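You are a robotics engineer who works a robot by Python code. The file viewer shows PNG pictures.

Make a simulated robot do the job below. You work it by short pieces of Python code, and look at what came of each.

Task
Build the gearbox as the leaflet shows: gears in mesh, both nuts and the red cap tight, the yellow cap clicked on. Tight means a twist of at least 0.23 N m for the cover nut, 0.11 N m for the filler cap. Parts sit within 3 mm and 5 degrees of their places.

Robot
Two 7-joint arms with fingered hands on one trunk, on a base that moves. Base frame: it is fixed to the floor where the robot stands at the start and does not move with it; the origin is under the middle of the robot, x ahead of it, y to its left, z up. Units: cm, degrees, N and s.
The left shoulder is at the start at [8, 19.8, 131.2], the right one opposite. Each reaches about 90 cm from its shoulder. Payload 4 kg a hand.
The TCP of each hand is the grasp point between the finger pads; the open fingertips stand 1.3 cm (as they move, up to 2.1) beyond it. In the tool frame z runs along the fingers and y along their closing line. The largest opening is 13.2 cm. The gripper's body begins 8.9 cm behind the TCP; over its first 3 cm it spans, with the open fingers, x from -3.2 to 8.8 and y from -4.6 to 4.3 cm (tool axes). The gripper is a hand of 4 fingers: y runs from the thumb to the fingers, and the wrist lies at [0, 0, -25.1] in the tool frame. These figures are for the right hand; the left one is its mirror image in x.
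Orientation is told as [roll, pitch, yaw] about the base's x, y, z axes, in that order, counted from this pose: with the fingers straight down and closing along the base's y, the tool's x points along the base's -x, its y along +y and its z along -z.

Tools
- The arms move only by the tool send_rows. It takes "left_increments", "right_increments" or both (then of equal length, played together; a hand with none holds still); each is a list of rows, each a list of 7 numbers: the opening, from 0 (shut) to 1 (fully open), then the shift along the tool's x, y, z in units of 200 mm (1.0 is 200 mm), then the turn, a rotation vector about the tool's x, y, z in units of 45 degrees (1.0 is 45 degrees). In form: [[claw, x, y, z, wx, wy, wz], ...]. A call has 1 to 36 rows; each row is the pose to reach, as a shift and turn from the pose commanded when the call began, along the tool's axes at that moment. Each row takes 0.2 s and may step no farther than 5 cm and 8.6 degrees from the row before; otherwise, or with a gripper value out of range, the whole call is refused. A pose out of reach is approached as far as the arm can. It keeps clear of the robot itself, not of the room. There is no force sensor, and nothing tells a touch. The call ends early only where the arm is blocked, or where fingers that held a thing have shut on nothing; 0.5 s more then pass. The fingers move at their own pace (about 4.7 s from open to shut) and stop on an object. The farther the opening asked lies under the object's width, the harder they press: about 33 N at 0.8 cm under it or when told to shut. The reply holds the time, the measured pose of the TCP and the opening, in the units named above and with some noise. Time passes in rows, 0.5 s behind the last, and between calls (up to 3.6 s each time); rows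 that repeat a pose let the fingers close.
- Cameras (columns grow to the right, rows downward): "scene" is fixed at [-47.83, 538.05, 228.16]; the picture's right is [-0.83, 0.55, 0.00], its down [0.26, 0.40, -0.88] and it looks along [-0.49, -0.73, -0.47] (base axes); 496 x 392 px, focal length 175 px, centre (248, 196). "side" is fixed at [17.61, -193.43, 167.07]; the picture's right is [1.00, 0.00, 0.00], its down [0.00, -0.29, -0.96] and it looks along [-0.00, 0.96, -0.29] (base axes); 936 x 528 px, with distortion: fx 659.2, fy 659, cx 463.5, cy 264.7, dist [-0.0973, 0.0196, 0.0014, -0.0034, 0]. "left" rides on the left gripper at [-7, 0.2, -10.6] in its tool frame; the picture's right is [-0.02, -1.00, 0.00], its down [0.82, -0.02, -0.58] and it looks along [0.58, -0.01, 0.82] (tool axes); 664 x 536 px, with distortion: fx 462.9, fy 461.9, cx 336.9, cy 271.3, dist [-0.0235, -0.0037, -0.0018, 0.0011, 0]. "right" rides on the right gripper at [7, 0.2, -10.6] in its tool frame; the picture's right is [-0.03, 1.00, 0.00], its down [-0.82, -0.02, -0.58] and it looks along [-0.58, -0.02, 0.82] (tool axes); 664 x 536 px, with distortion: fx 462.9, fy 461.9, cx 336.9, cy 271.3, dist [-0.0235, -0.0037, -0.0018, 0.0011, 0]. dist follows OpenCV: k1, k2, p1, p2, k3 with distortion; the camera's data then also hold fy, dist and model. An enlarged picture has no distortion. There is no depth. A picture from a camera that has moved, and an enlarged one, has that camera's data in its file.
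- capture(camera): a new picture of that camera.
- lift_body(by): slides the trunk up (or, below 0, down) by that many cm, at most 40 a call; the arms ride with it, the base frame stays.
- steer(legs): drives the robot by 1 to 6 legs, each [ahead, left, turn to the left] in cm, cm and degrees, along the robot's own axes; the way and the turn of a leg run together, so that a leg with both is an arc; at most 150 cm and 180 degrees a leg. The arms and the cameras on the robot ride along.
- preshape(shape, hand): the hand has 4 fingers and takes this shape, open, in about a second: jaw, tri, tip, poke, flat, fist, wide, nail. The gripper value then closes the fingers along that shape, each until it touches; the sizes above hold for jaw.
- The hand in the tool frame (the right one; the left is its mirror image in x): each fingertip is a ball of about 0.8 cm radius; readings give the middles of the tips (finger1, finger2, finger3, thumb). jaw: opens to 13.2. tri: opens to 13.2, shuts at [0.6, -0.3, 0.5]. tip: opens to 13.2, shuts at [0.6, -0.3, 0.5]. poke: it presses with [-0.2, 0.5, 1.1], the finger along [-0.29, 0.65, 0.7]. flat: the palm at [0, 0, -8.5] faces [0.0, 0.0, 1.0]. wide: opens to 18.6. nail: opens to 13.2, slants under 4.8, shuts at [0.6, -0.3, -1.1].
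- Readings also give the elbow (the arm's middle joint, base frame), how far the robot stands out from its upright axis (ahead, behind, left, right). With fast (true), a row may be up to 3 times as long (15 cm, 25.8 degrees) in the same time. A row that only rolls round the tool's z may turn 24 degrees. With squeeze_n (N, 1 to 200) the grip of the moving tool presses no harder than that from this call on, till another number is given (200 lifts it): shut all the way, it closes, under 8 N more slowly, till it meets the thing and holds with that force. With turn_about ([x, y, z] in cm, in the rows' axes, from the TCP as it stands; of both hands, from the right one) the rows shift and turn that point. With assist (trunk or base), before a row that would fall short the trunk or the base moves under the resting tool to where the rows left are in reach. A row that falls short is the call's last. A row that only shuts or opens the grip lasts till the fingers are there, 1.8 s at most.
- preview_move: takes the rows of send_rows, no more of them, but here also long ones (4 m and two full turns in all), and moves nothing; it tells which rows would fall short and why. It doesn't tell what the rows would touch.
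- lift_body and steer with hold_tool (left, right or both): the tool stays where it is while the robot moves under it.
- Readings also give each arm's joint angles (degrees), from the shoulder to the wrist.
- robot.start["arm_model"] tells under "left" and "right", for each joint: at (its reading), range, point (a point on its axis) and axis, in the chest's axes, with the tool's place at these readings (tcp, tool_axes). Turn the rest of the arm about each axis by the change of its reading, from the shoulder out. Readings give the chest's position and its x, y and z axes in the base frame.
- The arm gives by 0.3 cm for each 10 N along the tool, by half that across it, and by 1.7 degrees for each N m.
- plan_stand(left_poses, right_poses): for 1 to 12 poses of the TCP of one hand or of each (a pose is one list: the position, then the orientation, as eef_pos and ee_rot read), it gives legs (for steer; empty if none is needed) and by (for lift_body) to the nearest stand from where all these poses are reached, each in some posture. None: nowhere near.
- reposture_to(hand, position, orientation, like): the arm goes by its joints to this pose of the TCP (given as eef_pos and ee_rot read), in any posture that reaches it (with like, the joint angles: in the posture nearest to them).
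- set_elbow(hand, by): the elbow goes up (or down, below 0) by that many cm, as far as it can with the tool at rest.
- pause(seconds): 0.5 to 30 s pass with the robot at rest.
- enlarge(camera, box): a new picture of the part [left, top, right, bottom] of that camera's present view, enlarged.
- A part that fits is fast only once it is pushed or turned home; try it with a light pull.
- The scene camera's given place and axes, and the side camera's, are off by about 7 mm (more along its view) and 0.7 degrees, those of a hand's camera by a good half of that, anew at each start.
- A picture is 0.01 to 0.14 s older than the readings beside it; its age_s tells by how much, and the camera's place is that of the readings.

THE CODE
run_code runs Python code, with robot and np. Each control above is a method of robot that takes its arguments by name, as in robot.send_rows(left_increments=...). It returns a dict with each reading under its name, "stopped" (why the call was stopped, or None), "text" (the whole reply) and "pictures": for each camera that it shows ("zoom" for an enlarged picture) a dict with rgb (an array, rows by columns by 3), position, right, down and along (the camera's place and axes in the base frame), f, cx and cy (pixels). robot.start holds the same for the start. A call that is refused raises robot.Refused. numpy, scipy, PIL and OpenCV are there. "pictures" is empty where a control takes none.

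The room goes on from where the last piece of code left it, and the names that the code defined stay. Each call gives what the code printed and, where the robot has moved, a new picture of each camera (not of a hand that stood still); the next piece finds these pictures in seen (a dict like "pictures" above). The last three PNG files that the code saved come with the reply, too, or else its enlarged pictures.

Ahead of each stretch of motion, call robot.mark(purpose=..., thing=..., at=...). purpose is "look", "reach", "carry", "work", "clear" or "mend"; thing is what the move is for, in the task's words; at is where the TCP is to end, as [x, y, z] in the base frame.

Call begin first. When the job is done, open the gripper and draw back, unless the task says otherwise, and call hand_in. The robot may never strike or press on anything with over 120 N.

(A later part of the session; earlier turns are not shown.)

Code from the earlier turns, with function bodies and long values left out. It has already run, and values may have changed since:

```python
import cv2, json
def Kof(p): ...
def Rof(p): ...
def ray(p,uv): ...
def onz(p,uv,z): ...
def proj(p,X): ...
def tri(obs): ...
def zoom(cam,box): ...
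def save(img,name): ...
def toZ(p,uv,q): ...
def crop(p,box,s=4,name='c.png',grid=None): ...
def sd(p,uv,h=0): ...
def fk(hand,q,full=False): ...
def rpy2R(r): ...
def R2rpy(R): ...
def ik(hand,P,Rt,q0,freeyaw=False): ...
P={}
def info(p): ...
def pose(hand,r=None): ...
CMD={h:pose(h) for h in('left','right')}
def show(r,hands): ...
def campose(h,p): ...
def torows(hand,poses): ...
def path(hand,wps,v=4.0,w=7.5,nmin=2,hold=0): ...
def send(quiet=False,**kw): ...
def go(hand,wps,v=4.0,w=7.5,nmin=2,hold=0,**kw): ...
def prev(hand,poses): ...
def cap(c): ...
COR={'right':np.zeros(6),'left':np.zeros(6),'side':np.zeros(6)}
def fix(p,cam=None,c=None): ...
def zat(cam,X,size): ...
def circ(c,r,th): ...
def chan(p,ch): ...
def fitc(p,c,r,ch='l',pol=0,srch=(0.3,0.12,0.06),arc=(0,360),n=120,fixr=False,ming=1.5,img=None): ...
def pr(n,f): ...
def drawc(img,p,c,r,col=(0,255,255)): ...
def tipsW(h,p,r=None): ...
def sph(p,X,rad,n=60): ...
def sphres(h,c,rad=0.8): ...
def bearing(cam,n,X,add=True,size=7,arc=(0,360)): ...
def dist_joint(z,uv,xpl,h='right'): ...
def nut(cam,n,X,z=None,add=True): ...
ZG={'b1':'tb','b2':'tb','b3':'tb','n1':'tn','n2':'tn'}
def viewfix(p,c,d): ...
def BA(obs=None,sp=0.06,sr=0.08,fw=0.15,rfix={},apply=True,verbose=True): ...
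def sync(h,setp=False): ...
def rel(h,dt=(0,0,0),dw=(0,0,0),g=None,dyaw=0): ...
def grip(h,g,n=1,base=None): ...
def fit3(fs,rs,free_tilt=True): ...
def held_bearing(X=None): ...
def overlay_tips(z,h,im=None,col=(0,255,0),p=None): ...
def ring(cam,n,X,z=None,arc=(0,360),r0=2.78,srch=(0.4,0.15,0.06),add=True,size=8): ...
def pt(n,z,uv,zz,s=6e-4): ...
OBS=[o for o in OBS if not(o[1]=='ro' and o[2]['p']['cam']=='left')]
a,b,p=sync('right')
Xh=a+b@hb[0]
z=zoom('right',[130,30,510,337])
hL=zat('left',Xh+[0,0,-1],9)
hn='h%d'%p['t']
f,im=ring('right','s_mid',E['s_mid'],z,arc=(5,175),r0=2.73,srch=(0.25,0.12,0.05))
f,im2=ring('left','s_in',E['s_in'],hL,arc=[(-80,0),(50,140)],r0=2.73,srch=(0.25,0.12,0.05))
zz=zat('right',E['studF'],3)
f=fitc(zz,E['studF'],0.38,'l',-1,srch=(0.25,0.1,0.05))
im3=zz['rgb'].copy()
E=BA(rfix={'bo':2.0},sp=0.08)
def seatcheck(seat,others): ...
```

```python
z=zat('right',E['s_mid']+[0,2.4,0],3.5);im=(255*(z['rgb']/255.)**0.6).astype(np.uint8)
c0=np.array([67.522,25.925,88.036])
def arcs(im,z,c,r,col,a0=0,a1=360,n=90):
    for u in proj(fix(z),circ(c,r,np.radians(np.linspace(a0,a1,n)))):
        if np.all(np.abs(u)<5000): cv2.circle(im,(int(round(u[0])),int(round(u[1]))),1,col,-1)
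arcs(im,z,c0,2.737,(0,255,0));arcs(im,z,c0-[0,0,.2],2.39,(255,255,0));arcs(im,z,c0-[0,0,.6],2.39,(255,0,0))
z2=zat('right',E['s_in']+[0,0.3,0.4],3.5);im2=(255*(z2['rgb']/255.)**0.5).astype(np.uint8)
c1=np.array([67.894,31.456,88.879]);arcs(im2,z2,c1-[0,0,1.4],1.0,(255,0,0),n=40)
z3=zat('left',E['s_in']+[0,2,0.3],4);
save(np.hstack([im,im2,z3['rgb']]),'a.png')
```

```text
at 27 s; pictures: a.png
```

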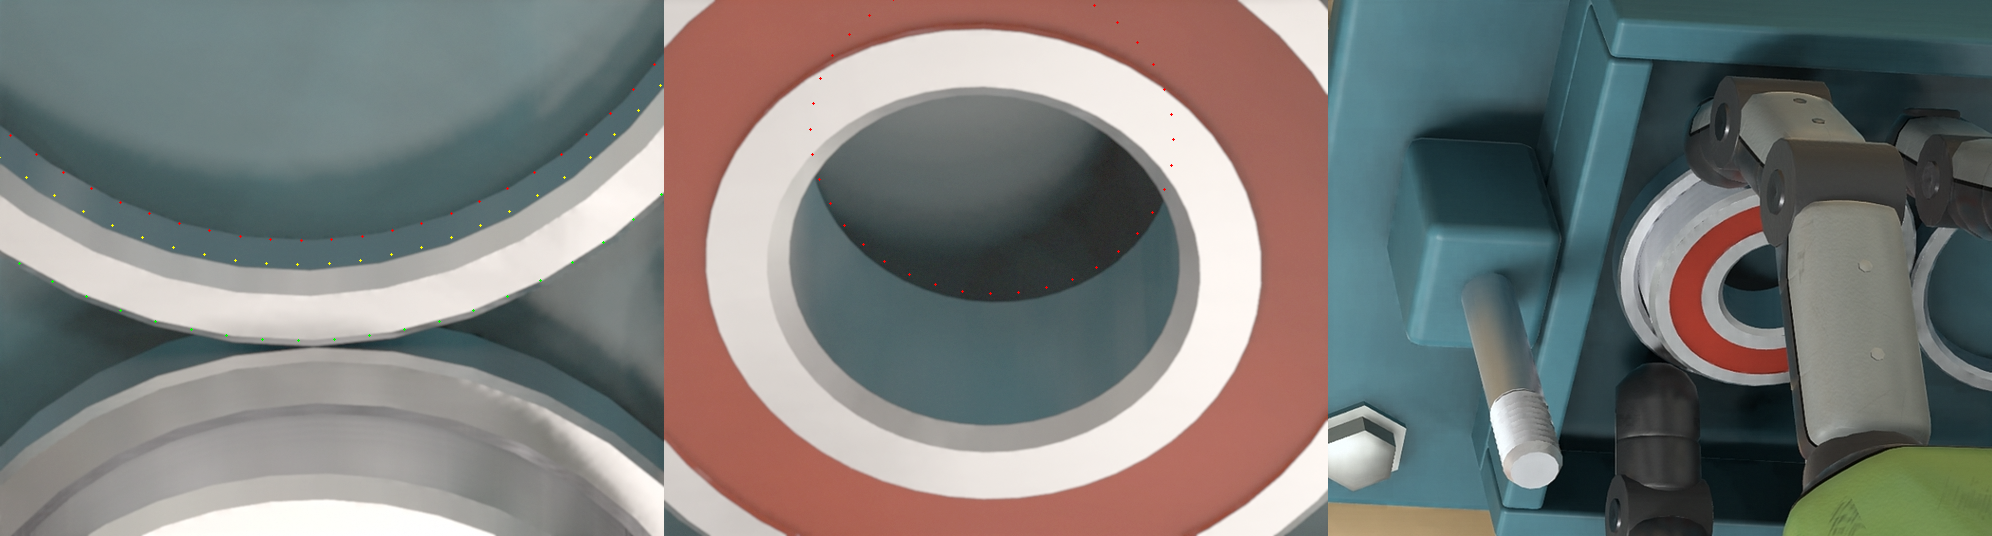

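```python
robot.mark(purpose='reach',thing='bearing',at=[83.8,-32.4,87.1])
c=CMD['right'][0]
pp=path('right',[(c+[0,-0.3,4],86.5,4.4),([68,19,99],88,5.2),([70,-3,99.5],98,None),([79,-25,96],113,None),([83.72,-32.37,89.5],120,None)],hold=1)
q=prev('right',pp)
if 'every row is in reach' in q['text']:
    r=send(right=pp)
    hb,im=held_bearing(E['b3m']);save(im,'a.png')
```

```text
23 rows right hand would fall short: row 14 (row 14: the arm would meet the robot's body; short by 2.0 cm and 1.0 degrees; another posture of the arm reaches the last pose; with assist the robot looks for a place from which the rows are in reach)
right fingertips at the last pose, as now bent (base frame): [[82.0, -35.5, 88.7], [80.2, -32.4, 88.7], [85.3, -29.4, 88.7], [87.1, -32.5, 88.7]]
at 27 s; pictures: scene, side
```

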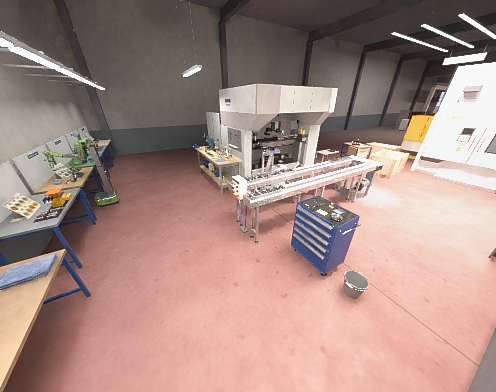

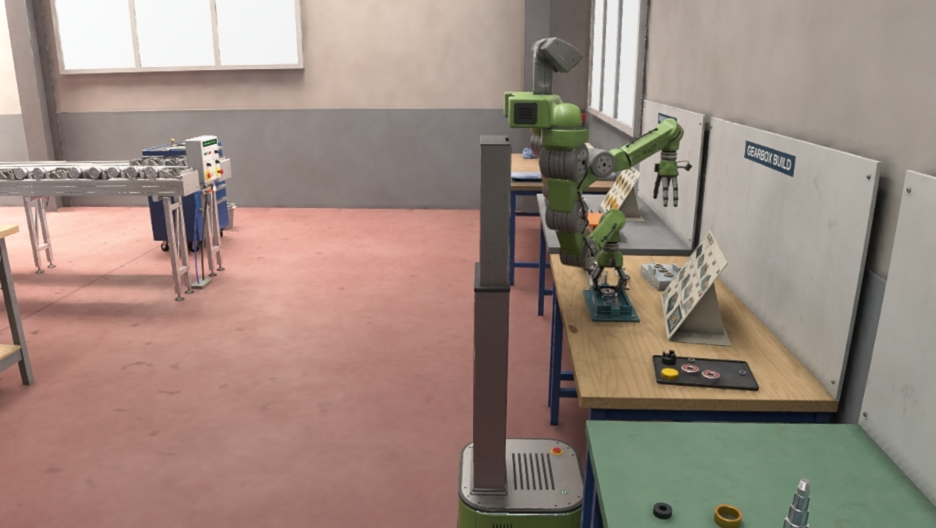

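```python
def trygo(h,wps,**kw):
    pk={k:kw.pop(k) for k in('v','w','nmin','hold') if k in kw};pp=path(h,wps,**pk);q=prev(h,pp[:36])
    if 'every row is in reach' not in q['text']: raise RuntimeError('not in reach')
    return send(**{h:pp},**kw)
r=trygo('right',[(c+[0,-0.3,4],86.5,4.4),([69.5,19,98.5],88,5.2),([75,-3,99],98,None),([81,-25,96],113,None),([83.72,-32.37,89.5],120,None)],hold=1)
hb,im=held_bearing(E['b3m']);save(im,'a.png')
```

```text
23 rows every row is in reach
right fingertips at the last pose, as now bent (base frame): [[82.0, -35.5, 88.7], [80.2, -32.4, 88.7], [85.3, -29.4, 88.7], [87.1, -32.5, 88.7]]
t 32.4 stopped None chest [37.14, 13.53, 141.04] [0.0025, -0.0003, 1.0]
right [83.61, -32.52, 89.32] [-0.4, 0.1, 119.7] w 5.21 q [33.0, 5.4, 39.7, 51.1, 140.6, 117.9, -103.5]
   cmd [ 83.72 -32.37  89.5 ] [  0.   0. 120.] tips [[1.85, 3.45, 0.49], [-1.73, 3.39, 0.57], [-1.78, -3.34, 0.51], [1.78, -3.35, 0.51]]
sync right cam [ 83.571 -32.523  89.53 ] [ -0.127   0.005 119.935] read [ 83.61 -32.52  89.32] cam-cmd [-0.149 -0.153  0.03 ]
held [ 83.69  -32.375  86.838] r 2.010 rms 0.0018 n 120
in tool (array([-0.026, -0.164,  2.608]), array([0.15 , 0.152]), np.float64(0.0013893338337890512))
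at 32 s; pictures: scene, right, side, a.png
```

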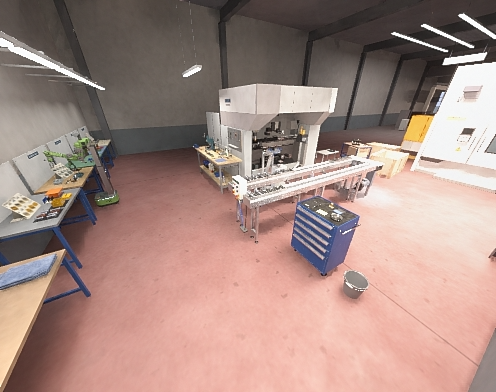

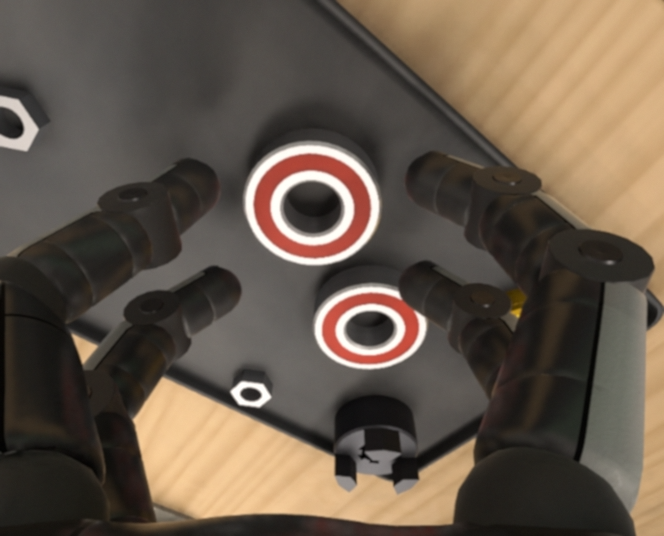

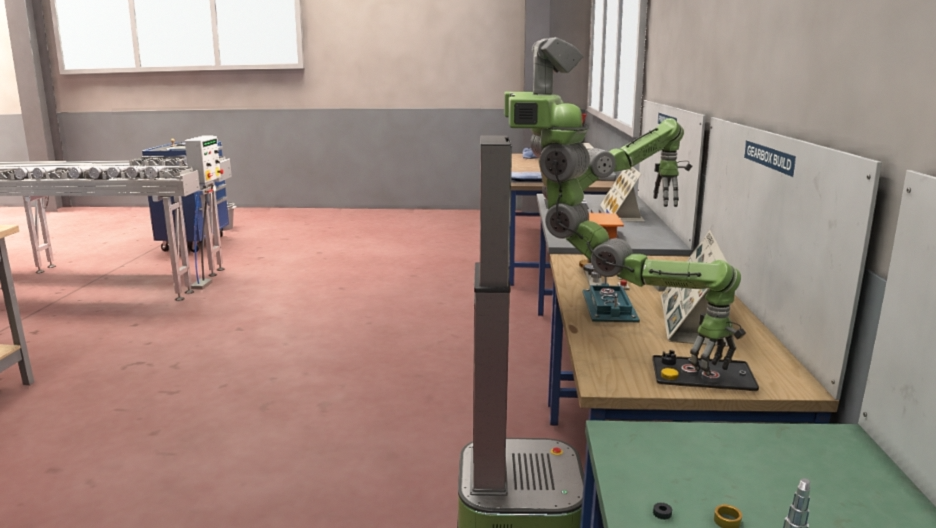

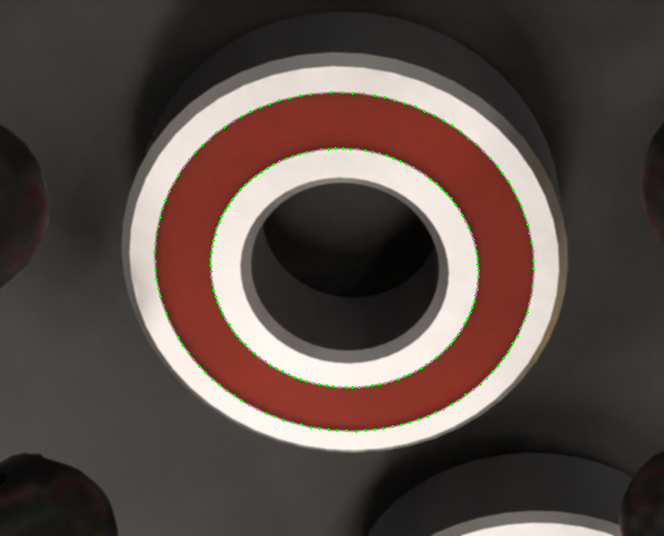

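```python
bearing('right','b3m',E['b3m']);bearing('right','b1',E['b1']);f,_=nut('right','n1',E['n1']);P['n1_4']=f['p']
P['coup4']=zat('right',[75.2,-22.2,87.3],6.5)
pp=path('right',[rel('right',hb[0]-[-0.02,0.06,0.27])],v=1.0)
r=send(right=pp+grip('right',5.2,1,pp[-1])+grip('right',0,1,pp[-1]),squeeze_n=15)
hb,im=held_bearing()
if 2.5<r['right_width']<3.7 and np.abs(hb[1]).max()<2 and hb[0][2]<0.45:
    robot.mark(purpose='carry',thing='bearing',at=[67.5,25.9,89.4])
    c=CMD['right'][0];s_=E['s_mid']+[0.03,-0.03,0]
    r=trygo('right',[(c+[0,0,3],120,None),([81,-24,96.5],113,None),([75,-3,99],98,None),([69,14,98.7],88,None),([s_[0],s_[1]-0.7,94],86.5,None),([s_[0],s_[1],90.5],[-0.1,0,86.5],None)],hold=2)
    hb,im=held_bearing()
save(np.hstack([im,P['coup4']['rgb']]),'a.png')
```

```text
b3m [ 83.69  -32.375  86.838] r 2.010 rms 0.0018 n 120
b1 [ 79.098 -28.481  86.838] r 2.008 rms 0.0028 n 113
n1 [ 81.746 -21.642  86.238] r 0.532 rms 0.0020 n 60
t 35.6 stopped None chest [37.15, 13.53, 141.04] [0.0025, -0.0003, 1.0]
right [83.8, -32.39, 86.77] [0.0, 0.0, 119.7] w 2.94 q [32.5, 7.7, 35.2, 49.4, 143.4, 112.4, -100.2]
   cmd [ 83.911 -32.253  87.162] [  0.   0. 120.] tips [[1.83, 2.41, 0.5], [-1.74, 2.29, 0.5], [-1.79, -2.04, 0.41], [1.85, -2.01, 0.42]]
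sync right cam [ 83.985 -32.311  86.876] [ -0.069  -0.046 119.769] read [ 83.8  -32.39  86.77] cam-cmd [ 0.074 -0.058 -0.286]
held [ 83.839 -32.418  86.776] r 2.016 rms 0.0037 n 120
in tool (array([0.073, 0.188, 0.019]), array([-0.115, -0.346]), np.float64(0.0014839073982732519))
22 rows every row is in reach
right fingertips at the last pose, as now bent (base frame): [[65.2, 24.2, 89.7], [65.5, 27.8, 89.7], [69.8, 27.5, 89.8], [69.5, 23.8, 89.8]]
t 41.2 stopped None chest [37.12, 13.81, 141.26] [0.0021, 0.0012, 1.0]
right [67.49, 25.78, 90.27] [0.1, 0.0, 86.6] w 2.78 q [-55.5, -0.4, 20.5, 87.1, 128.8, 136.3, 6.5]
   cmd [67.551 25.857 90.5  ] [-0.1  0.  86.5] tips [[1.75, 2.32, 0.49], [-1.74, 2.29, 0.5], [-1.82, -2.01, 0.45], [1.86, -2.07, 0.46]]
sync right cam [67.688 25.881 90.401] [ 0.218 -0.174 86.667] read [67.49 25.78 90.27] cam-cmd [ 0.138  0.024 -0.099]
held [67.509 25.872 90.301] r 2.008 rms 0.0063 n 120
in tool (array([0.052, 0.176, 0.047]), array([0.179, 0.541]), np.float64(0.0016573580004130473))
at 41 s; pictures: scene, right, side, a.png
```

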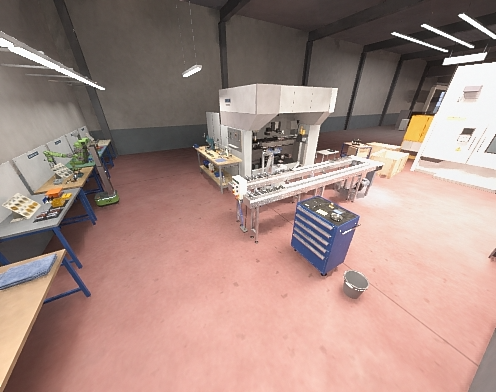

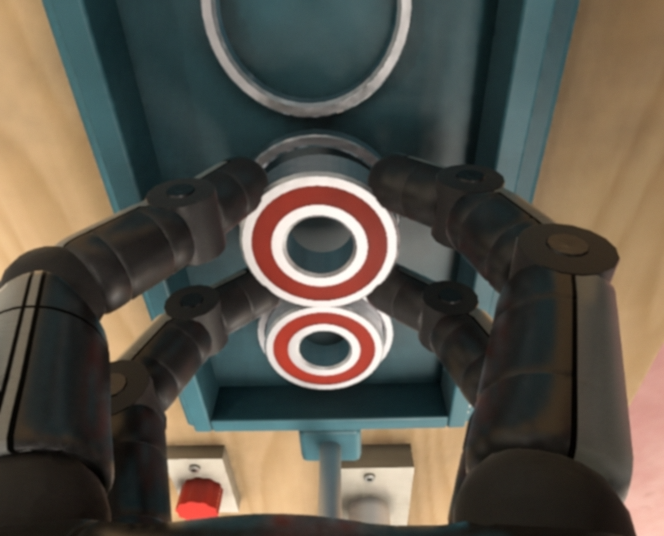

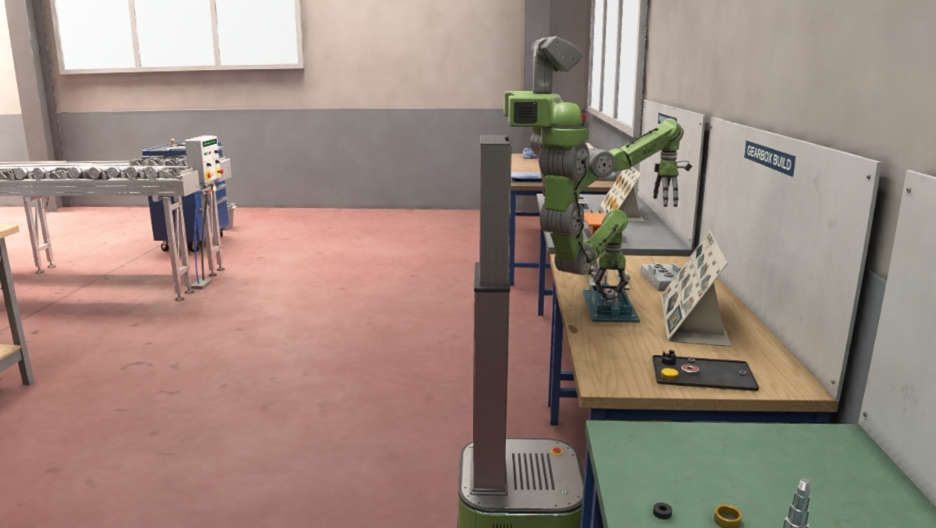

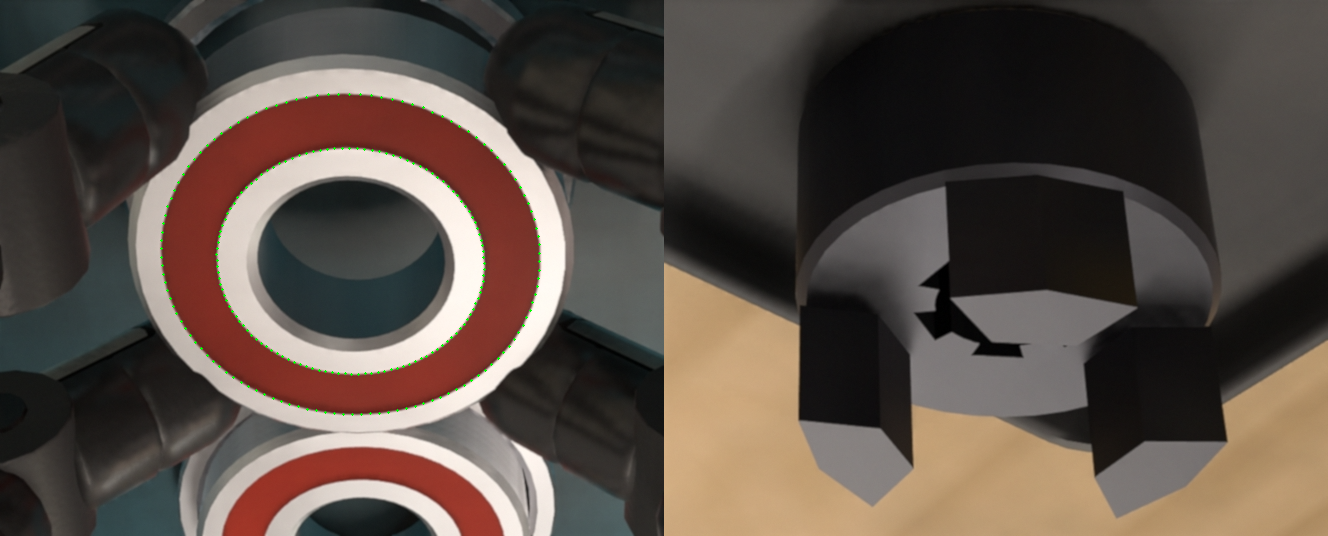

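```python
a,b,p=sync('right');hn='h%d'%p['t'];Xh=a+b@hb[0]
bearing('right',hn,Xh);ZG.update(B_in='tB',B_mid='tB',B_out='tB')
bearing('right','B_in',E['s_in']+[0,0,.82]);f,im3=bearing('left','B_in',E['s_in']+[0,0,.82])
z=zoom('right',[130,0,510,307]);z.update(cam='right',t=p['t'])
f,im=ring('right','s_out',E['s_out'],z,arc=(8,172),r0=2.73,srch=(0.25,0.12,0.05))
f=fitc(z,E['s_mid'],2.737,'r',-1,srch=(0.2,0.08),arc=(228,305),img=im,ming=2,fixr=True,n=40);pr('s_mid',f);OBS.append(('s_mid','ro',f))
hL=zat('left',Xh+[0,0,-1],9);im2=hL['rgb'].copy()
for rr,k,pol in((2.0,'bo',-1),(1.414,'bi',1)):
    f=fitc(hL,Xh,rr,'red',pol,srch=(0.3,0.15,0.06),arc=(40,175),img=im2,ming=5);pr('heldL',f);OBS.append((hn,k,f))
save(np.hstack([im,im2,im3]),'a.png')
E=BA(rfix={'bo':2.0},sp=0.08,verbose=False);print('offset',E['s_mid']-E[hn],[E[k] for k in('s_in','s_mid','s_out','B_in')],COR)
```

```text
sync right cam [67.688 25.881 90.401] [ 0.218 -0.174 86.667] read [67.49 25.78 90.27] cam-cmd [ 0.138  0.024 -0.099]
h41 [67.505 25.839 90.354] r 1.998 rms 0.0062 n 120
B_in [68.021 31.564 88.889] r 2.000 rms 0.0025 n 120
B_in [67.788 31.419 88.889] r 1.992 rms 0.0040 n 120
s_out [67.269 19.952 88.069] r 2.736 rms 0.0047 n 92
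s_mid [67.637 25.949 88.069] r 2.737 rms 0.0038 n 40
heldL [67.312 25.722 90.354] r 2.021 rms 0.0018 n 120
heldL [67.314 25.733 90.354] r 1.428 rms 0.0036 n 120
offset [ 0.137  0.119 -2.3  ] [array([67.889, 31.406, 88.074]), array([67.543, 25.909, 88.074]), array([67.17 , 19.911, 88.074]), array([67.934, 31.477, 88.944])] {'right': array([ 0.777,  0.172, -0.916, -0.24 , -0.353,  0.251]), 'left': array([ 0.053,  0.329, -0.083,  0.058,  0.122,  0.116]), 'side': array([-2.122, -0.898, -1.056, -0.457,  0.138,  0.041])}
at 41 s; pictures: a.png
```

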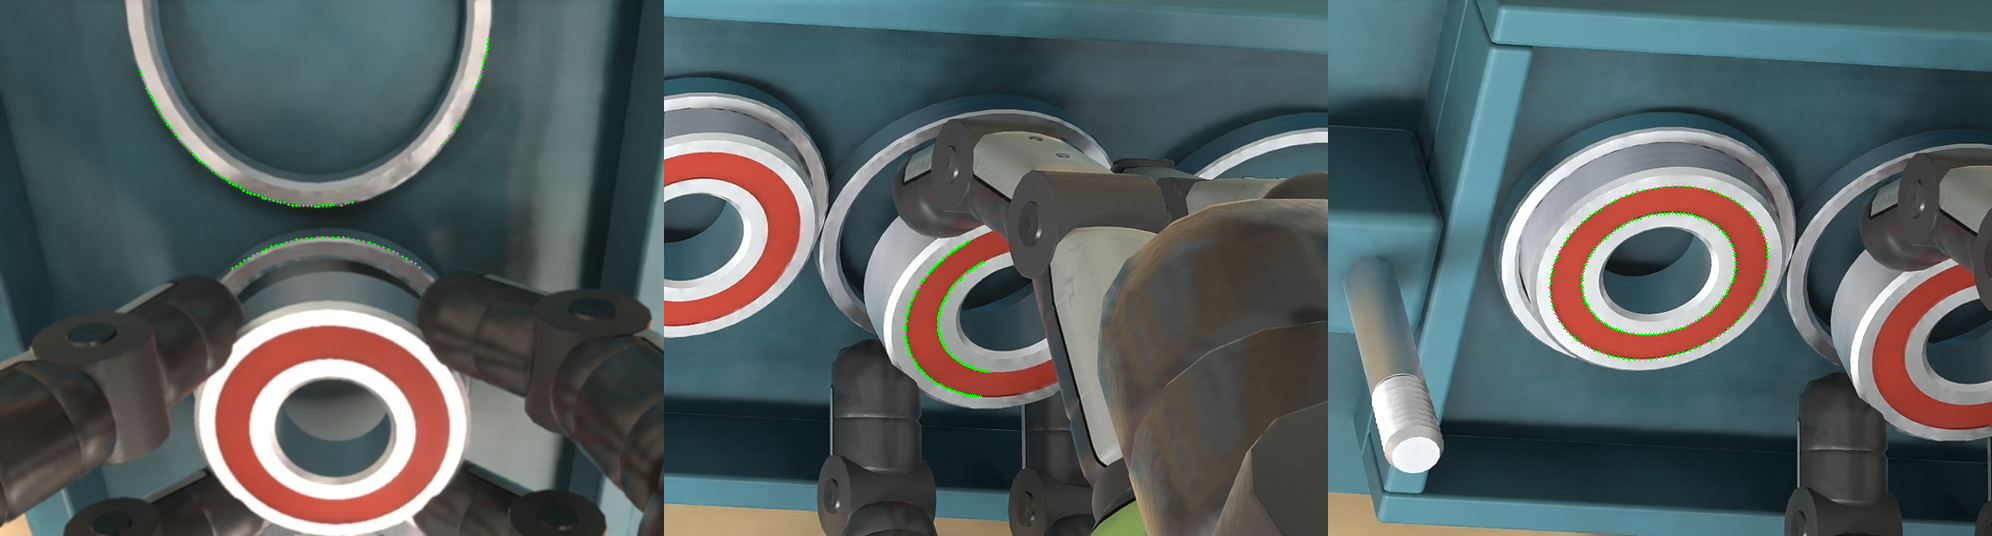

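```python
def seatrel(seat,ref):
    a,b,p=sync('right');hb,im=held_bearing(E[seat]+[0,0,1.2]);h2,_=held_bearing(E[ref])
    d=b@(hb[0]-h2[0])+E[ref]-E[seat];print('bearing rel. seat',d);save(np.hstack([zoom('right',[110,60,530,399])['rgb'],zat('left',E[seat]+[0,0,.5],9)['rgb']]),'a.png');return d
r=go('right',[rel('right',dw=(0.13,0.11,-0.5)),rel('right',dw=(0.13,0.11,-1.0))],v=0.5,hold=1)
d=seatrel('s_mid','B_in')
if np.linalg.norm(d[:2])<0.13 and d[2]<1.5:
    r=go('right',[rel('right',dw=(0,0,0.1),g=4.3)],nmin=3,hold=2)
    d=seatrel('s_mid','B_in')
```

```text
t 42.3 stopped None chest [37.14, 13.73, 141.2] [0.0015, 0.0008, 1.0]
right [67.7, 26.0, 89.51] [0.0, -0.1, 86.6] w 2.79 q [-55.4, 0.6, 18.8, 86.1, 130.8, 133.4, 8.4]
   cmd [67.681 25.967 89.5  ] [-0.1  0.  86.5] tips [[1.86, 2.24, 0.45], [-1.74, 2.29, 0.5], [-1.82, -2.01, 0.45], [1.86, -2.07, 0.46]]
sync right cam [67.81  26.06  89.597] [ 0.125 -0.223 86.713] read [67.7  26.   89.51] cam-cmd [0.13  0.093 0.097]
sync right cam [67.81  26.06  89.597] [ 0.125 -0.223 86.713] read [67.7  26.   89.51] cam-cmd [0.13  0.093 0.097]
held [67.649 26.191 89.274] r 2.053 rms 0.0045 n 120
in tool (array([0.065, 0.186, 0.033]), array([-0.058,  0.322]), np.float64(0.0015954448888264828))
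sync right cam [67.81  26.06  89.597] [ 0.125 -0.223 86.713] read [67.7  26.   89.51] cam-cmd [0.13  0.093 0.097]
held [67.961 31.534 88.944] r 2.000 rms 0.0033 n 120
in tool (array([-5.447,  0.163,  0.65 ]), array([ 0.395, -0.164]), np.float64(0.001972559274290053))
bearing rel. seat [0.054 0.063 1.467]
t 44.2 stopped None chest [37.13, 13.79, 141.24] [0.002, 0.0011, 1.0]
right [67.78, 25.97, 89.36] [0.1, 0.0, 86.6] w 4.29 q [-55.3, 0.7, 18.9, 86.0, 130.7, 133.5, 8.2]
   cmd [67.681 25.967 89.6  ] [-0.1  0.  86.5] tips [[1.84, 3.02, 0.54], [-1.76, 2.89, 0.48], [-1.82, -3.01, 0.48], [1.94, -3.01, 0.48]]
sync right cam [67.807 25.909 89.443] [ 0.101 -0.112 86.686] read [67.78 25.97 89.36] cam-cmd [ 0.126 -0.058 -0.157]
sync right cam [67.807 25.909 89.443] [ 0.101 -0.112 86.686] read [67.78 25.97 89.36] cam-cmd [ 0.126 -0.058 -0.157]
held [67.442 25.58  89.274] r 1.929 rms 0.0025 n 120
in tool (array([0.101, 0.323, 0.577]), array([ 0.318, -0.277]), np.float64(0.0016728626690146828))
sync right cam [67.807 25.909 89.443] [ 0.101 -0.112 86.686] read [67.78 25.97 89.36] cam-cmd [ 0.126 -0.058 -0.157]
held [67.849 31.278 88.944] r 1.982 rms 0.0037 n 120
in tool (array([-5.459,  0.263,  0.6  ]), array([ 0.259, -0.264]), np.float64(0.0019390953755394282))
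bearing rel. seat [0.01  0.021 0.882]
at 44 s; pictures: scene, right, side, a.png
```

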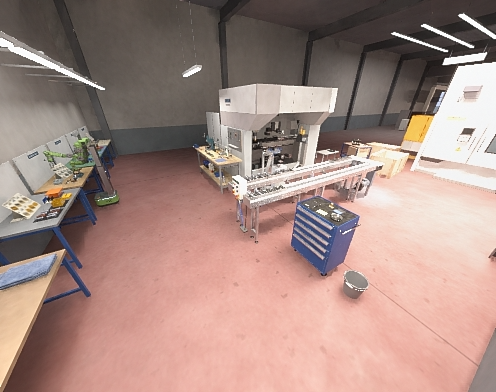

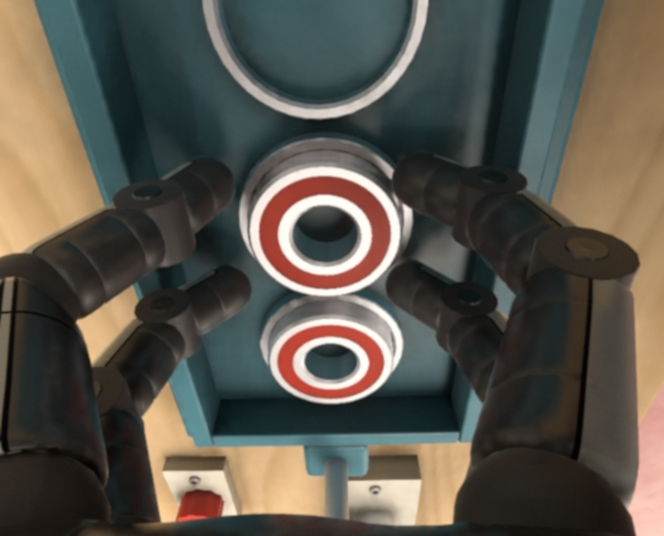

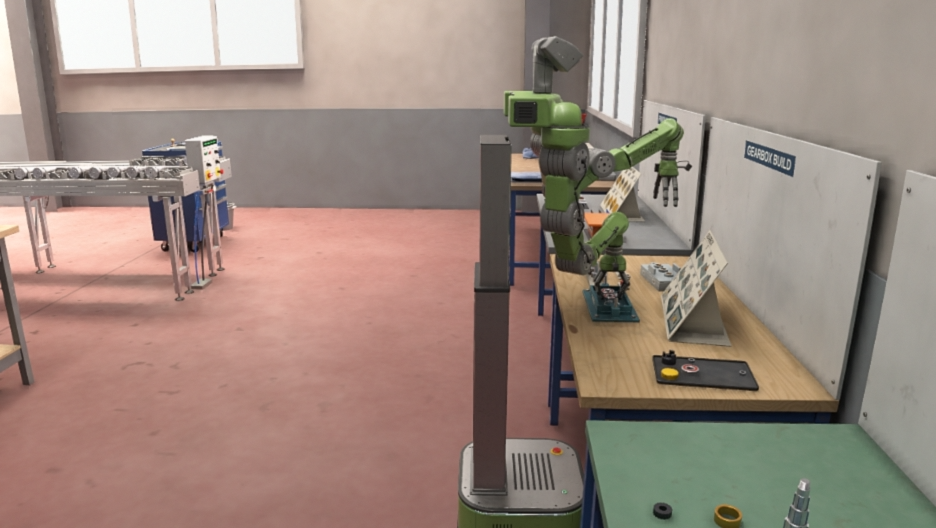

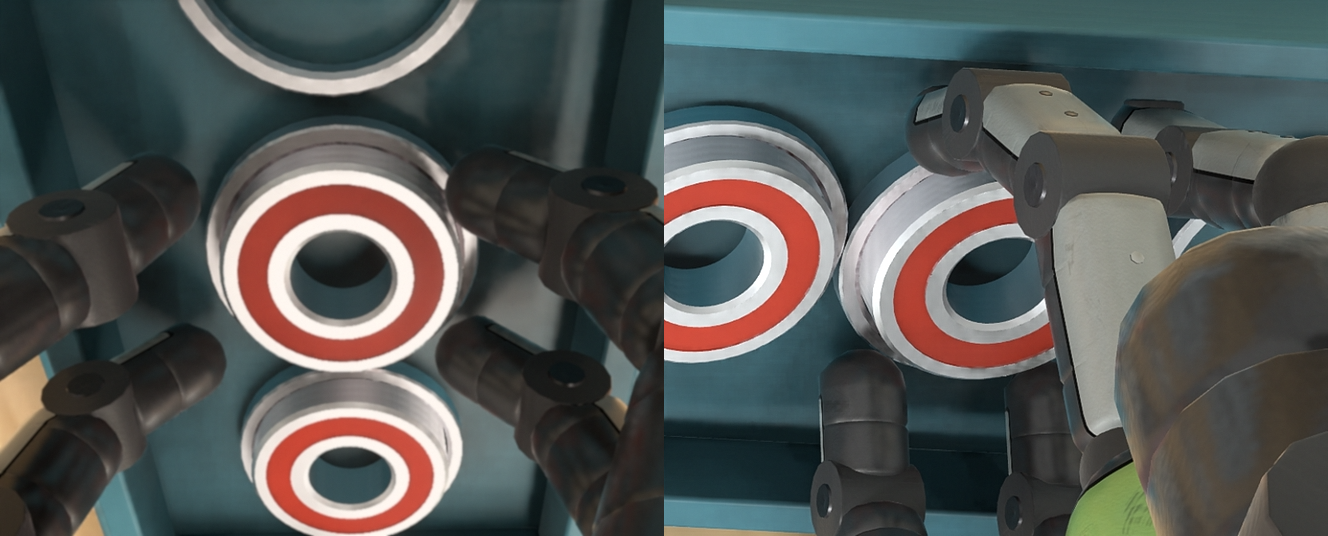

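```python
bearing('right','B_mid',E['s_mid']+[0,0,.86]);bearing('right','B_in',E['B_in'])
robot.mark(purpose='reach',thing='bearing',at=[79.2,-28.5,87.1])
c=CMD['right'][0]
r=trygo('right',[(c+[-0.2,-0.3,4.5],87,4.4),([69,16,98.5],94,5.2),([74.5,-3,99],125,None),([78.5,-24,96.5],158,None),([79.2,-28.5,90.3],165,None)],hold=2)
hb,im=held_bearing(E['b1']);save(im,'a.png')
```

```text
B_mid [67.472 25.785 88.934] r 1.986 rms 0.0025 n 120
B_in [67.849 31.278 88.944] r 1.982 rms 0.0037 n 120
21 rows every row is in reach
right fingertips at the last pose, as now bent (base frame): [[80.1, -31.9, 89.5], [76.7, -30.9, 89.5], [78.2, -25.2, 89.5], [81.8, -26.1, 89.5]]
t 49.0 stopped None chest [37.09, 13.61, 141.59] [0.0021, 0.0, 1.0]
right [79.28, -28.85, 90.01] [0.2, 0.1, 164.7] w 5.2 q [31.9, -13.4, 59.1, 49.4, 140.9, 116.7, -147.0]
   cmd [ 79.2 -28.5  90.3] [  0.   0. 165.] tips [[1.8, 3.44, 0.48], [-1.79, 3.4, 0.48], [-1.86, -3.44, 0.44], [1.84, -3.42, 0.57]]
sync right cam [ 79.219 -28.989  90.138] [  0.158  -0.314 164.921] read [ 79.28 -28.85  90.01] cam-cmd [ 0.019 -0.489 -0.162]
held [ 79.171 -28.721  86.89 ] r 1.996 rms 0.0014 n 120
in tool (array([-0.114, -0.257,  3.276]), array([ 0.294, -0.211]), np.float64(0.0014026943187078493))
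at 49 s; pictures: scene, right, side, a.png
```

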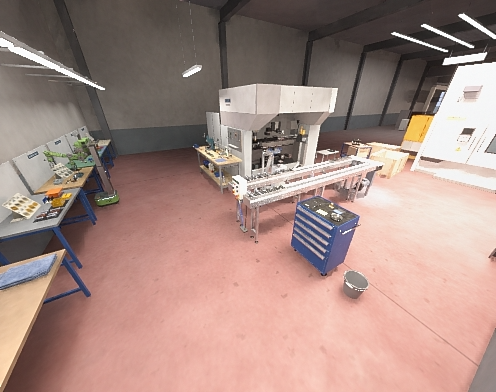

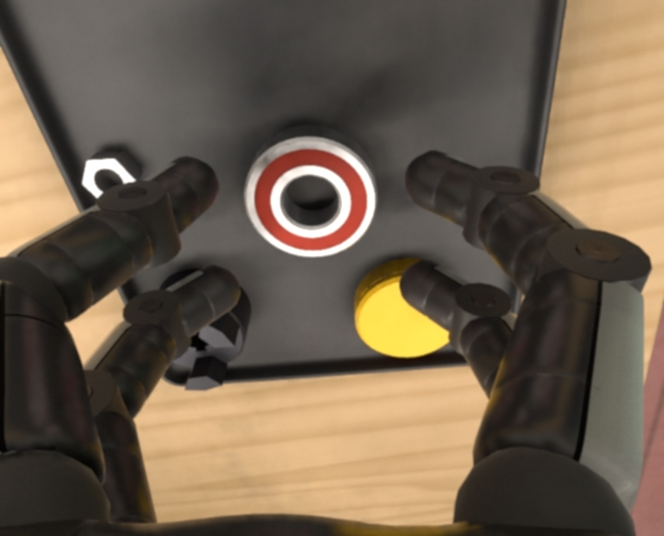

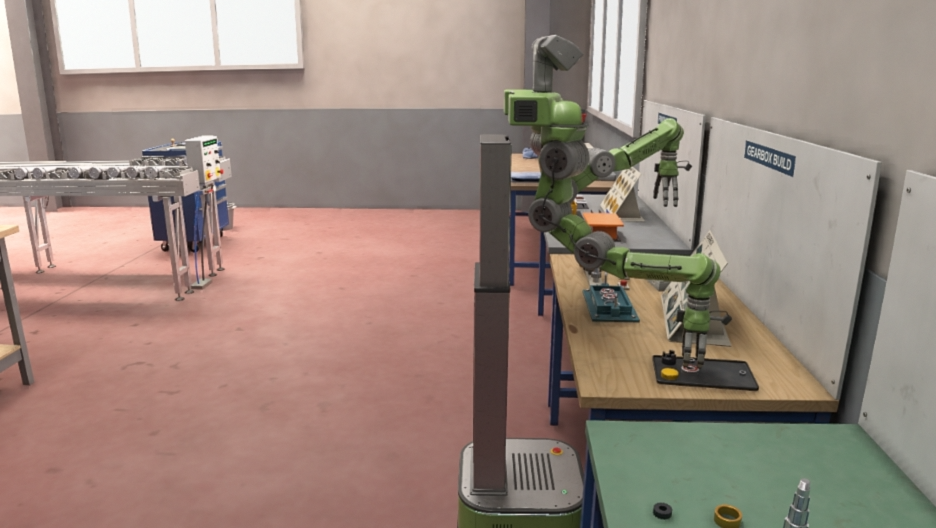

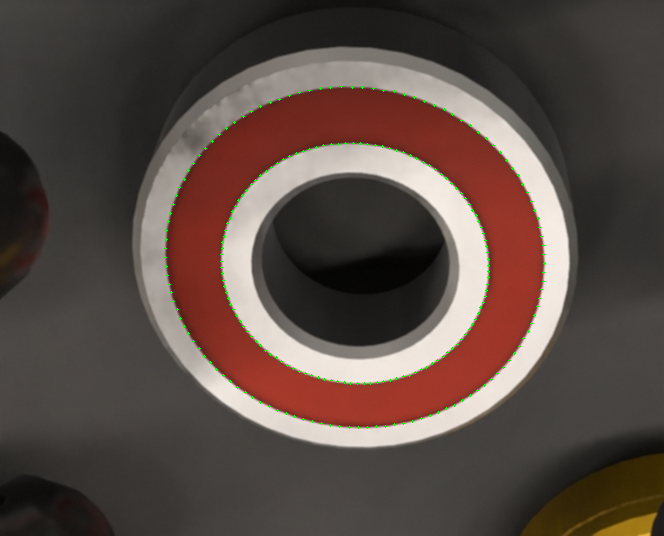

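```python
bearing('right','b1',E['b1']);P['yel5']=zat('right',[72.8,-30.9,86.4],7)
pp=path('right',[rel('right',np.r_[hb[0][:2]-[-0.02,0.06],1.2]),rel('right',hb[0]-[-0.02,0.06,0.33])],v=1.0)
r=send(right=pp+grip('right',5.2,1,pp[-1])+grip('right',0,1,pp[-1]),squeeze_n=15)
hb,im=held_bearing()
if 2.5<r['right_width']<3.7 and np.abs(hb[1]).max()<2 and hb[0][2]<0.42:
    robot.mark(purpose='carry',thing='bearing',at=[67.2,19.9,89.4])
    c=CMD['right'][0];s_=E['s_out']+[0.1,0.03,0]
    r=trygo('right',[(c+[0,0,4],165,None),([78,-22,96.5],156,None),([75,-3,99],122,None),([68.8,13,98.7],92,None),([s_[0],s_[1]-0.3,95.5],86.5,None),([s_[0],s_[1],90.5],[-0.1,0,86.5],None)],hold=2)
    hb,im=held_bearing();d=seatrel('s_out','B_in')
else: save(im,'a.png')
```

```text
b1 [ 79.171 -28.721  86.89 ] r 1.996 rms 0.0014 n 120
t 52.2 stopped None chest [37.12, 13.59, 141.59] [0.0023, -0.0002, 1.0]
right [79.23, -28.34, 87.06] [0.2, 0.1, 164.7] w 2.99 q [31.3, -12.6, 54.7, 49.4, 143.8, 111.3, -143.5]
   cmd [ 79.191 -28.169  87.354] [  0.   0. 165.] tips [[1.76, 2.27, 0.44], [-1.78, 2.06, 0.34], [-1.76, -2.07, 0.41], [1.93, -2.15, 0.56]]
sync right cam [ 79.113 -28.343  87.256] [  0.173  -0.132 164.858] read [ 79.23 -28.34  87.06] cam-cmd [-0.078 -0.174 -0.098]
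held [ 79.277 -28.451  87.156] r 1.989 rms 0.0044 n 119
in tool (array([0.132, 0.055, 0.189]), array([-0.354, -0.248]), np.float64(0.002246030250170559))
20 rows every row is in reach
right fingertips at the last pose, as now bent (base frame): [[65.0, 18.3, 89.7], [65.4, 21.9, 89.8], [69.6, 21.6, 89.8], [69.4, 17.9, 89.7]]
t 57.1 stopped None chest [37.16, 13.69, 141.71] [0.002, 0.001, 1.0]
right [67.18, 19.78, 90.15] [0.0, 0.0, 86.3] w 2.91 q [-50.2, -12.7, 27.8, 91.8, 128.7, 136.1, 1.6]
   cmd [67.27  19.941 90.5  ] [-0.1  0.  86.5] tips [[1.76, 2.27, 0.44], [-1.78, 2.06, 0.34], [-1.77, -2.03, 0.49], [1.87, -2.1, 0.47]]
sync right cam [67.307 19.824 90.35 ] [ 0.05  -0.003 86.345] read [67.18 19.78 90.15] cam-cmd [ 0.037 -0.116 -0.15 ]
held [67.229 19.651 90.25 ] r 1.995 rms 0.0057 n 120
in tool (array([0.138, 0.061, 0.172]), array([-0.764, -0.104]), np.float64(0.0016062772078200198))
sync right cam [67.307 19.824 90.35 ] [ 0.05  -0.003 86.345] read [67.18 19.78 90.15] cam-cmd [ 0.037 -0.116 -0.15 ]
sync right cam [67.307 19.824 90.35 ] [ 0.05  -0.003 86.345] read [67.18 19.78 90.15] cam-cmd [ 0.037 -0.116 -0.15 ]
held [67.345 20.251 89.274] r 2.165 rms 0.0063 n 120
in tool (array([0.139, 0.061, 0.172]), array([-0.774, -0.113]), np.float64(0.0014141867496498515))
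sync right cam [67.307 19.824 90.35 ] [ 0.05  -0.003 86.345] read [67.18 19.78 90.15] cam-cmd [ 0.037 -0.116 -0.15 ]
held [67.909 31.274 88.944] r 1.980 rms 0.0025 n 120
in tool (array([-11.629,   0.12 ,   1.518]), array([ 0.068, -0.096]), np.float64(0.0021189094835228402))
bearing rel. seat [ 0.075 -0.182  2.217]
at 57 s; pictures: scene, right, side, a.png
```

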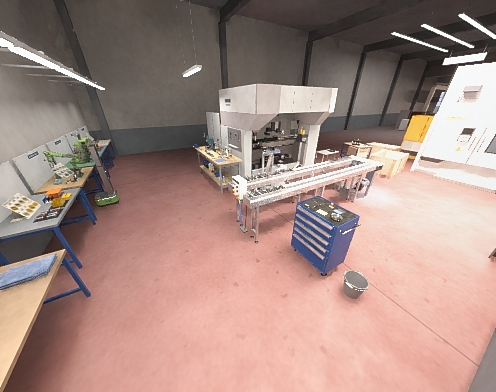

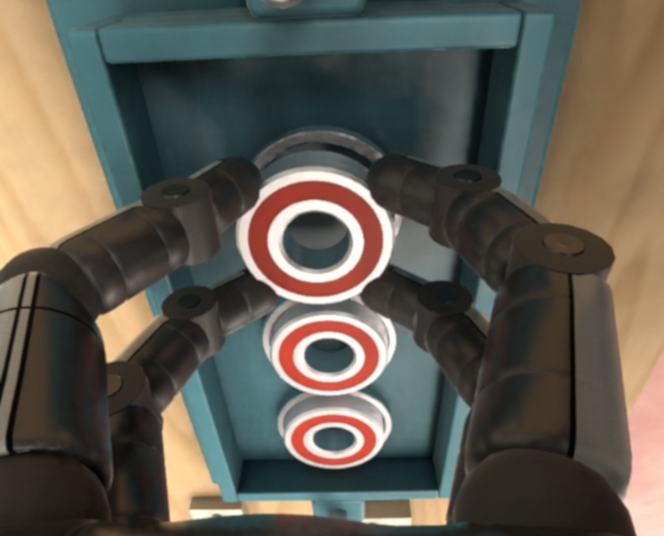

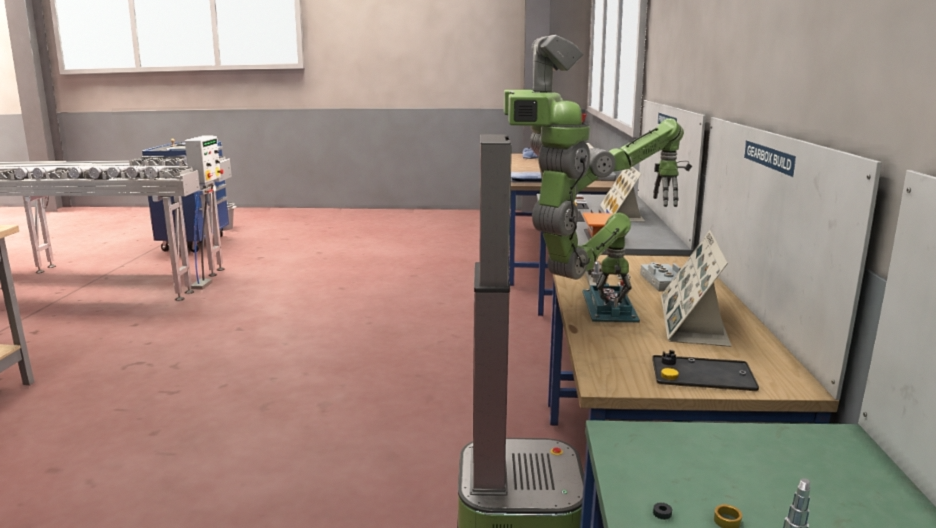

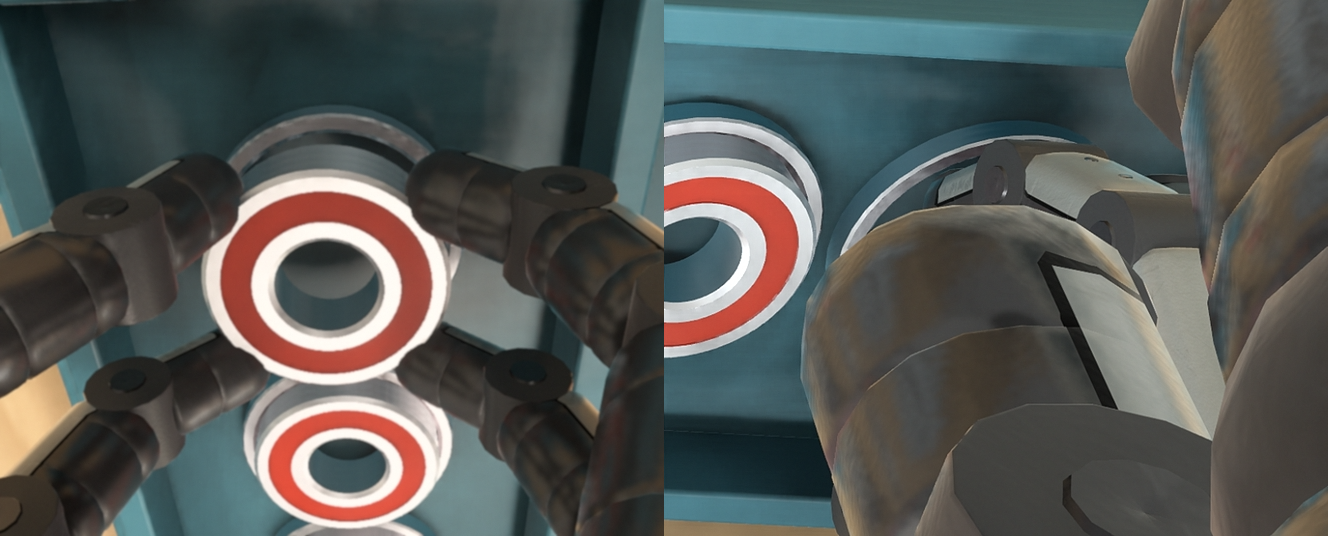

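```python
a,b,p=sync('right');hn='h%d'%p['t'];Xh=a+b@hb[0]
bearing('right',hn,Xh);bearing('right','B_in',E['B_in']);bearing('right','B_mid',E['s_mid']+[0,0,.86])
bearing('left','B_in',E['B_in']);bearing('left','B_mid',E['s_mid']+[0,0,.86])
z=zat('right',E['s_out'],8);f=fitc(z,E['s_out'],2.737,'r',-1,srch=(0.2,0.08),arc=(228,305),ming=2,fixr=True,n=40);pr('s_out',f);OBS.append(('s_out','ro',f))
E=BA(rfix={'bo':2.0},sp=0.08,verbose=False);o=E['s_out']-E[hn];print('offset',o,[E[k] for k in('s_in','s_mid','s_out','B_in','B_mid')],COR)
assert np.linalg.norm(o[:2]+d[:2])<0.1
r=go('right',[rel('right',dw=(o[0],o[1],-0.5)),rel('right',dw=(o[0],o[1],o[2]+1.2))],v=0.5,hold=1)
d=seatrel('s_out','B_mid')
if np.linalg.norm(d[:2])<0.13 and d[2]<1.5:
    r=go('right',[rel('right',dw=(0,0,0.1),g=4.3)],nmin=3,hold=2)
    d=seatrel('s_out','B_mid')
```

```text
sync right cam [67.307 19.824 90.35 ] [ 0.05  -0.003 86.345] read [67.18 19.78 90.15] cam-cmd [ 0.037 -0.116 -0.15 ]
h57 [67.238 19.694 90.178] r 2.008 rms 0.0059 n 120
B_in [67.909 31.274 88.944] r 1.980 rms 0.0025 n 120
B_mid [67.532 25.789 88.934] r 1.983 rms 0.0023 n 120
B_in [67.976 31.503 88.944] r 1.989 rms 0.0031 n 120
B_mid [67.59  25.971 88.934] r 1.992 rms 0.0037 n 120
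s_out [67.14  19.763 88.074] r 2.737 rms 0.0035 n 40
offset [-0.086  0.14  -2.229] [array([67.876, 31.372, 88.04 ]), array([67.534, 25.868, 88.04 ]), array([67.163, 19.859, 88.04 ]), array([67.922, 31.435, 88.906]), array([67.548, 25.91 , 88.906])] {'right': array([ 0.734,  0.163, -0.902, -0.24 , -0.301,  0.214]), 'left': array([ 0.153,  0.332, -0.142,  0.055,  0.023,  0.076]), 'side': array([-2.168, -1.012, -1.264, -0.495,  0.136,  0.03 ])}
t 57.9 stopped None chest [36.96, 13.71, 141.55] [0.0014, 0.0008, 1.0]
right [67.33, 19.86, 89.28] [-0.1, 0.0, 86.3] w 2.95 q [-50.4, -11.7, 26.2, 91.1, 130.4, 133.7, 3.5]
   cmd [67.183 20.08  89.471] [-0.1  0.  86.5] tips [[1.77, 2.27, 0.53], [-1.78, 2.06, 0.34], [-1.77, -2.03, 0.49], [1.87, -2.1, 0.47]]
sync right cam [67.288 19.937 89.636] [ 0.066  0.032 86.304] read [67.33 19.86 89.28] cam-cmd [ 0.105 -0.143  0.165]
sync right cam [67.288 19.937 89.636] [ 0.066  0.032 86.304] read [67.33 19.86 89.28] cam-cmd [ 0.105 -0.143  0.165]
held [67.29  19.948 89.24 ] r 2.043 rms 0.0034 n 120
in tool (array([0.13 , 0.016, 0.171]), array([-0.443, -0.059]), np.float64(0.0015221979236610557))
sync right cam [67.288 19.937 89.636] [ 0.066  0.032 86.304] read [67.33 19.86 89.28] cam-cmd [ 0.105 -0.143  0.165]
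held [67.567 25.946 88.906] r 2.012 rms 0.0027 n 120
in tool (array([-5.916,  0.115,  0.635]), array([ 0.07 , -0.134]), np.float64(0.0018661868452571645))
bearing rel. seat [0.094 0.011 1.333]
t 59.7 stopped None chest [37.16, 13.7, 141.52] [0.0019, 0.0009, 1.0]
right [67.39, 20.01, 89.14] [-0.1, 0.0, 86.3] w 4.44 q [-50.4, -11.7, 26.0, 91.1, 130.5, 133.4, 3.6]
   cmd [67.183 20.08  89.571] [-0.1  0.  86.5] tips [[1.81, 3.04, 0.46], [-1.84, 3.0, 0.54], [-1.84, -2.99, 0.51], [1.75, -3.02, 0.51]]
sync right cam [67.269 19.993 89.316] [ 0.024  0.116 86.435] read [67.39 20.01 89.14] cam-cmd [ 0.086 -0.088 -0.255]
sync right cam [67.269 19.993 89.316] [ 0.024  0.116 86.435] read [67.39 20.01 89.14] cam-cmd [ 0.086 -0.088 -0.255]
held [67.026 19.599 89.24 ] r 1.924 rms 0.0023 n 120
in tool (array([0.142, 0.191, 0.513]), array([ 0.122, -0.101]), np.float64(0.001866299325889793))
sync right cam [67.269 19.993 89.316] [ 0.024  0.116 86.435] read [67.39 20.01 89.14] cam-cmd [ 0.086 -0.088 -0.255]
held [67.475 25.794 88.906] r 1.976 rms 0.0036 n 120
in tool (array([-5.936,  0.148,  0.515]), array([ 0.077, -0.083]), np.float64(0.0019187303139207924))
bearing rel. seat [-0.036 -0.012  0.88 ]
at 60 s; pictures: scene, right, side, a.png
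```

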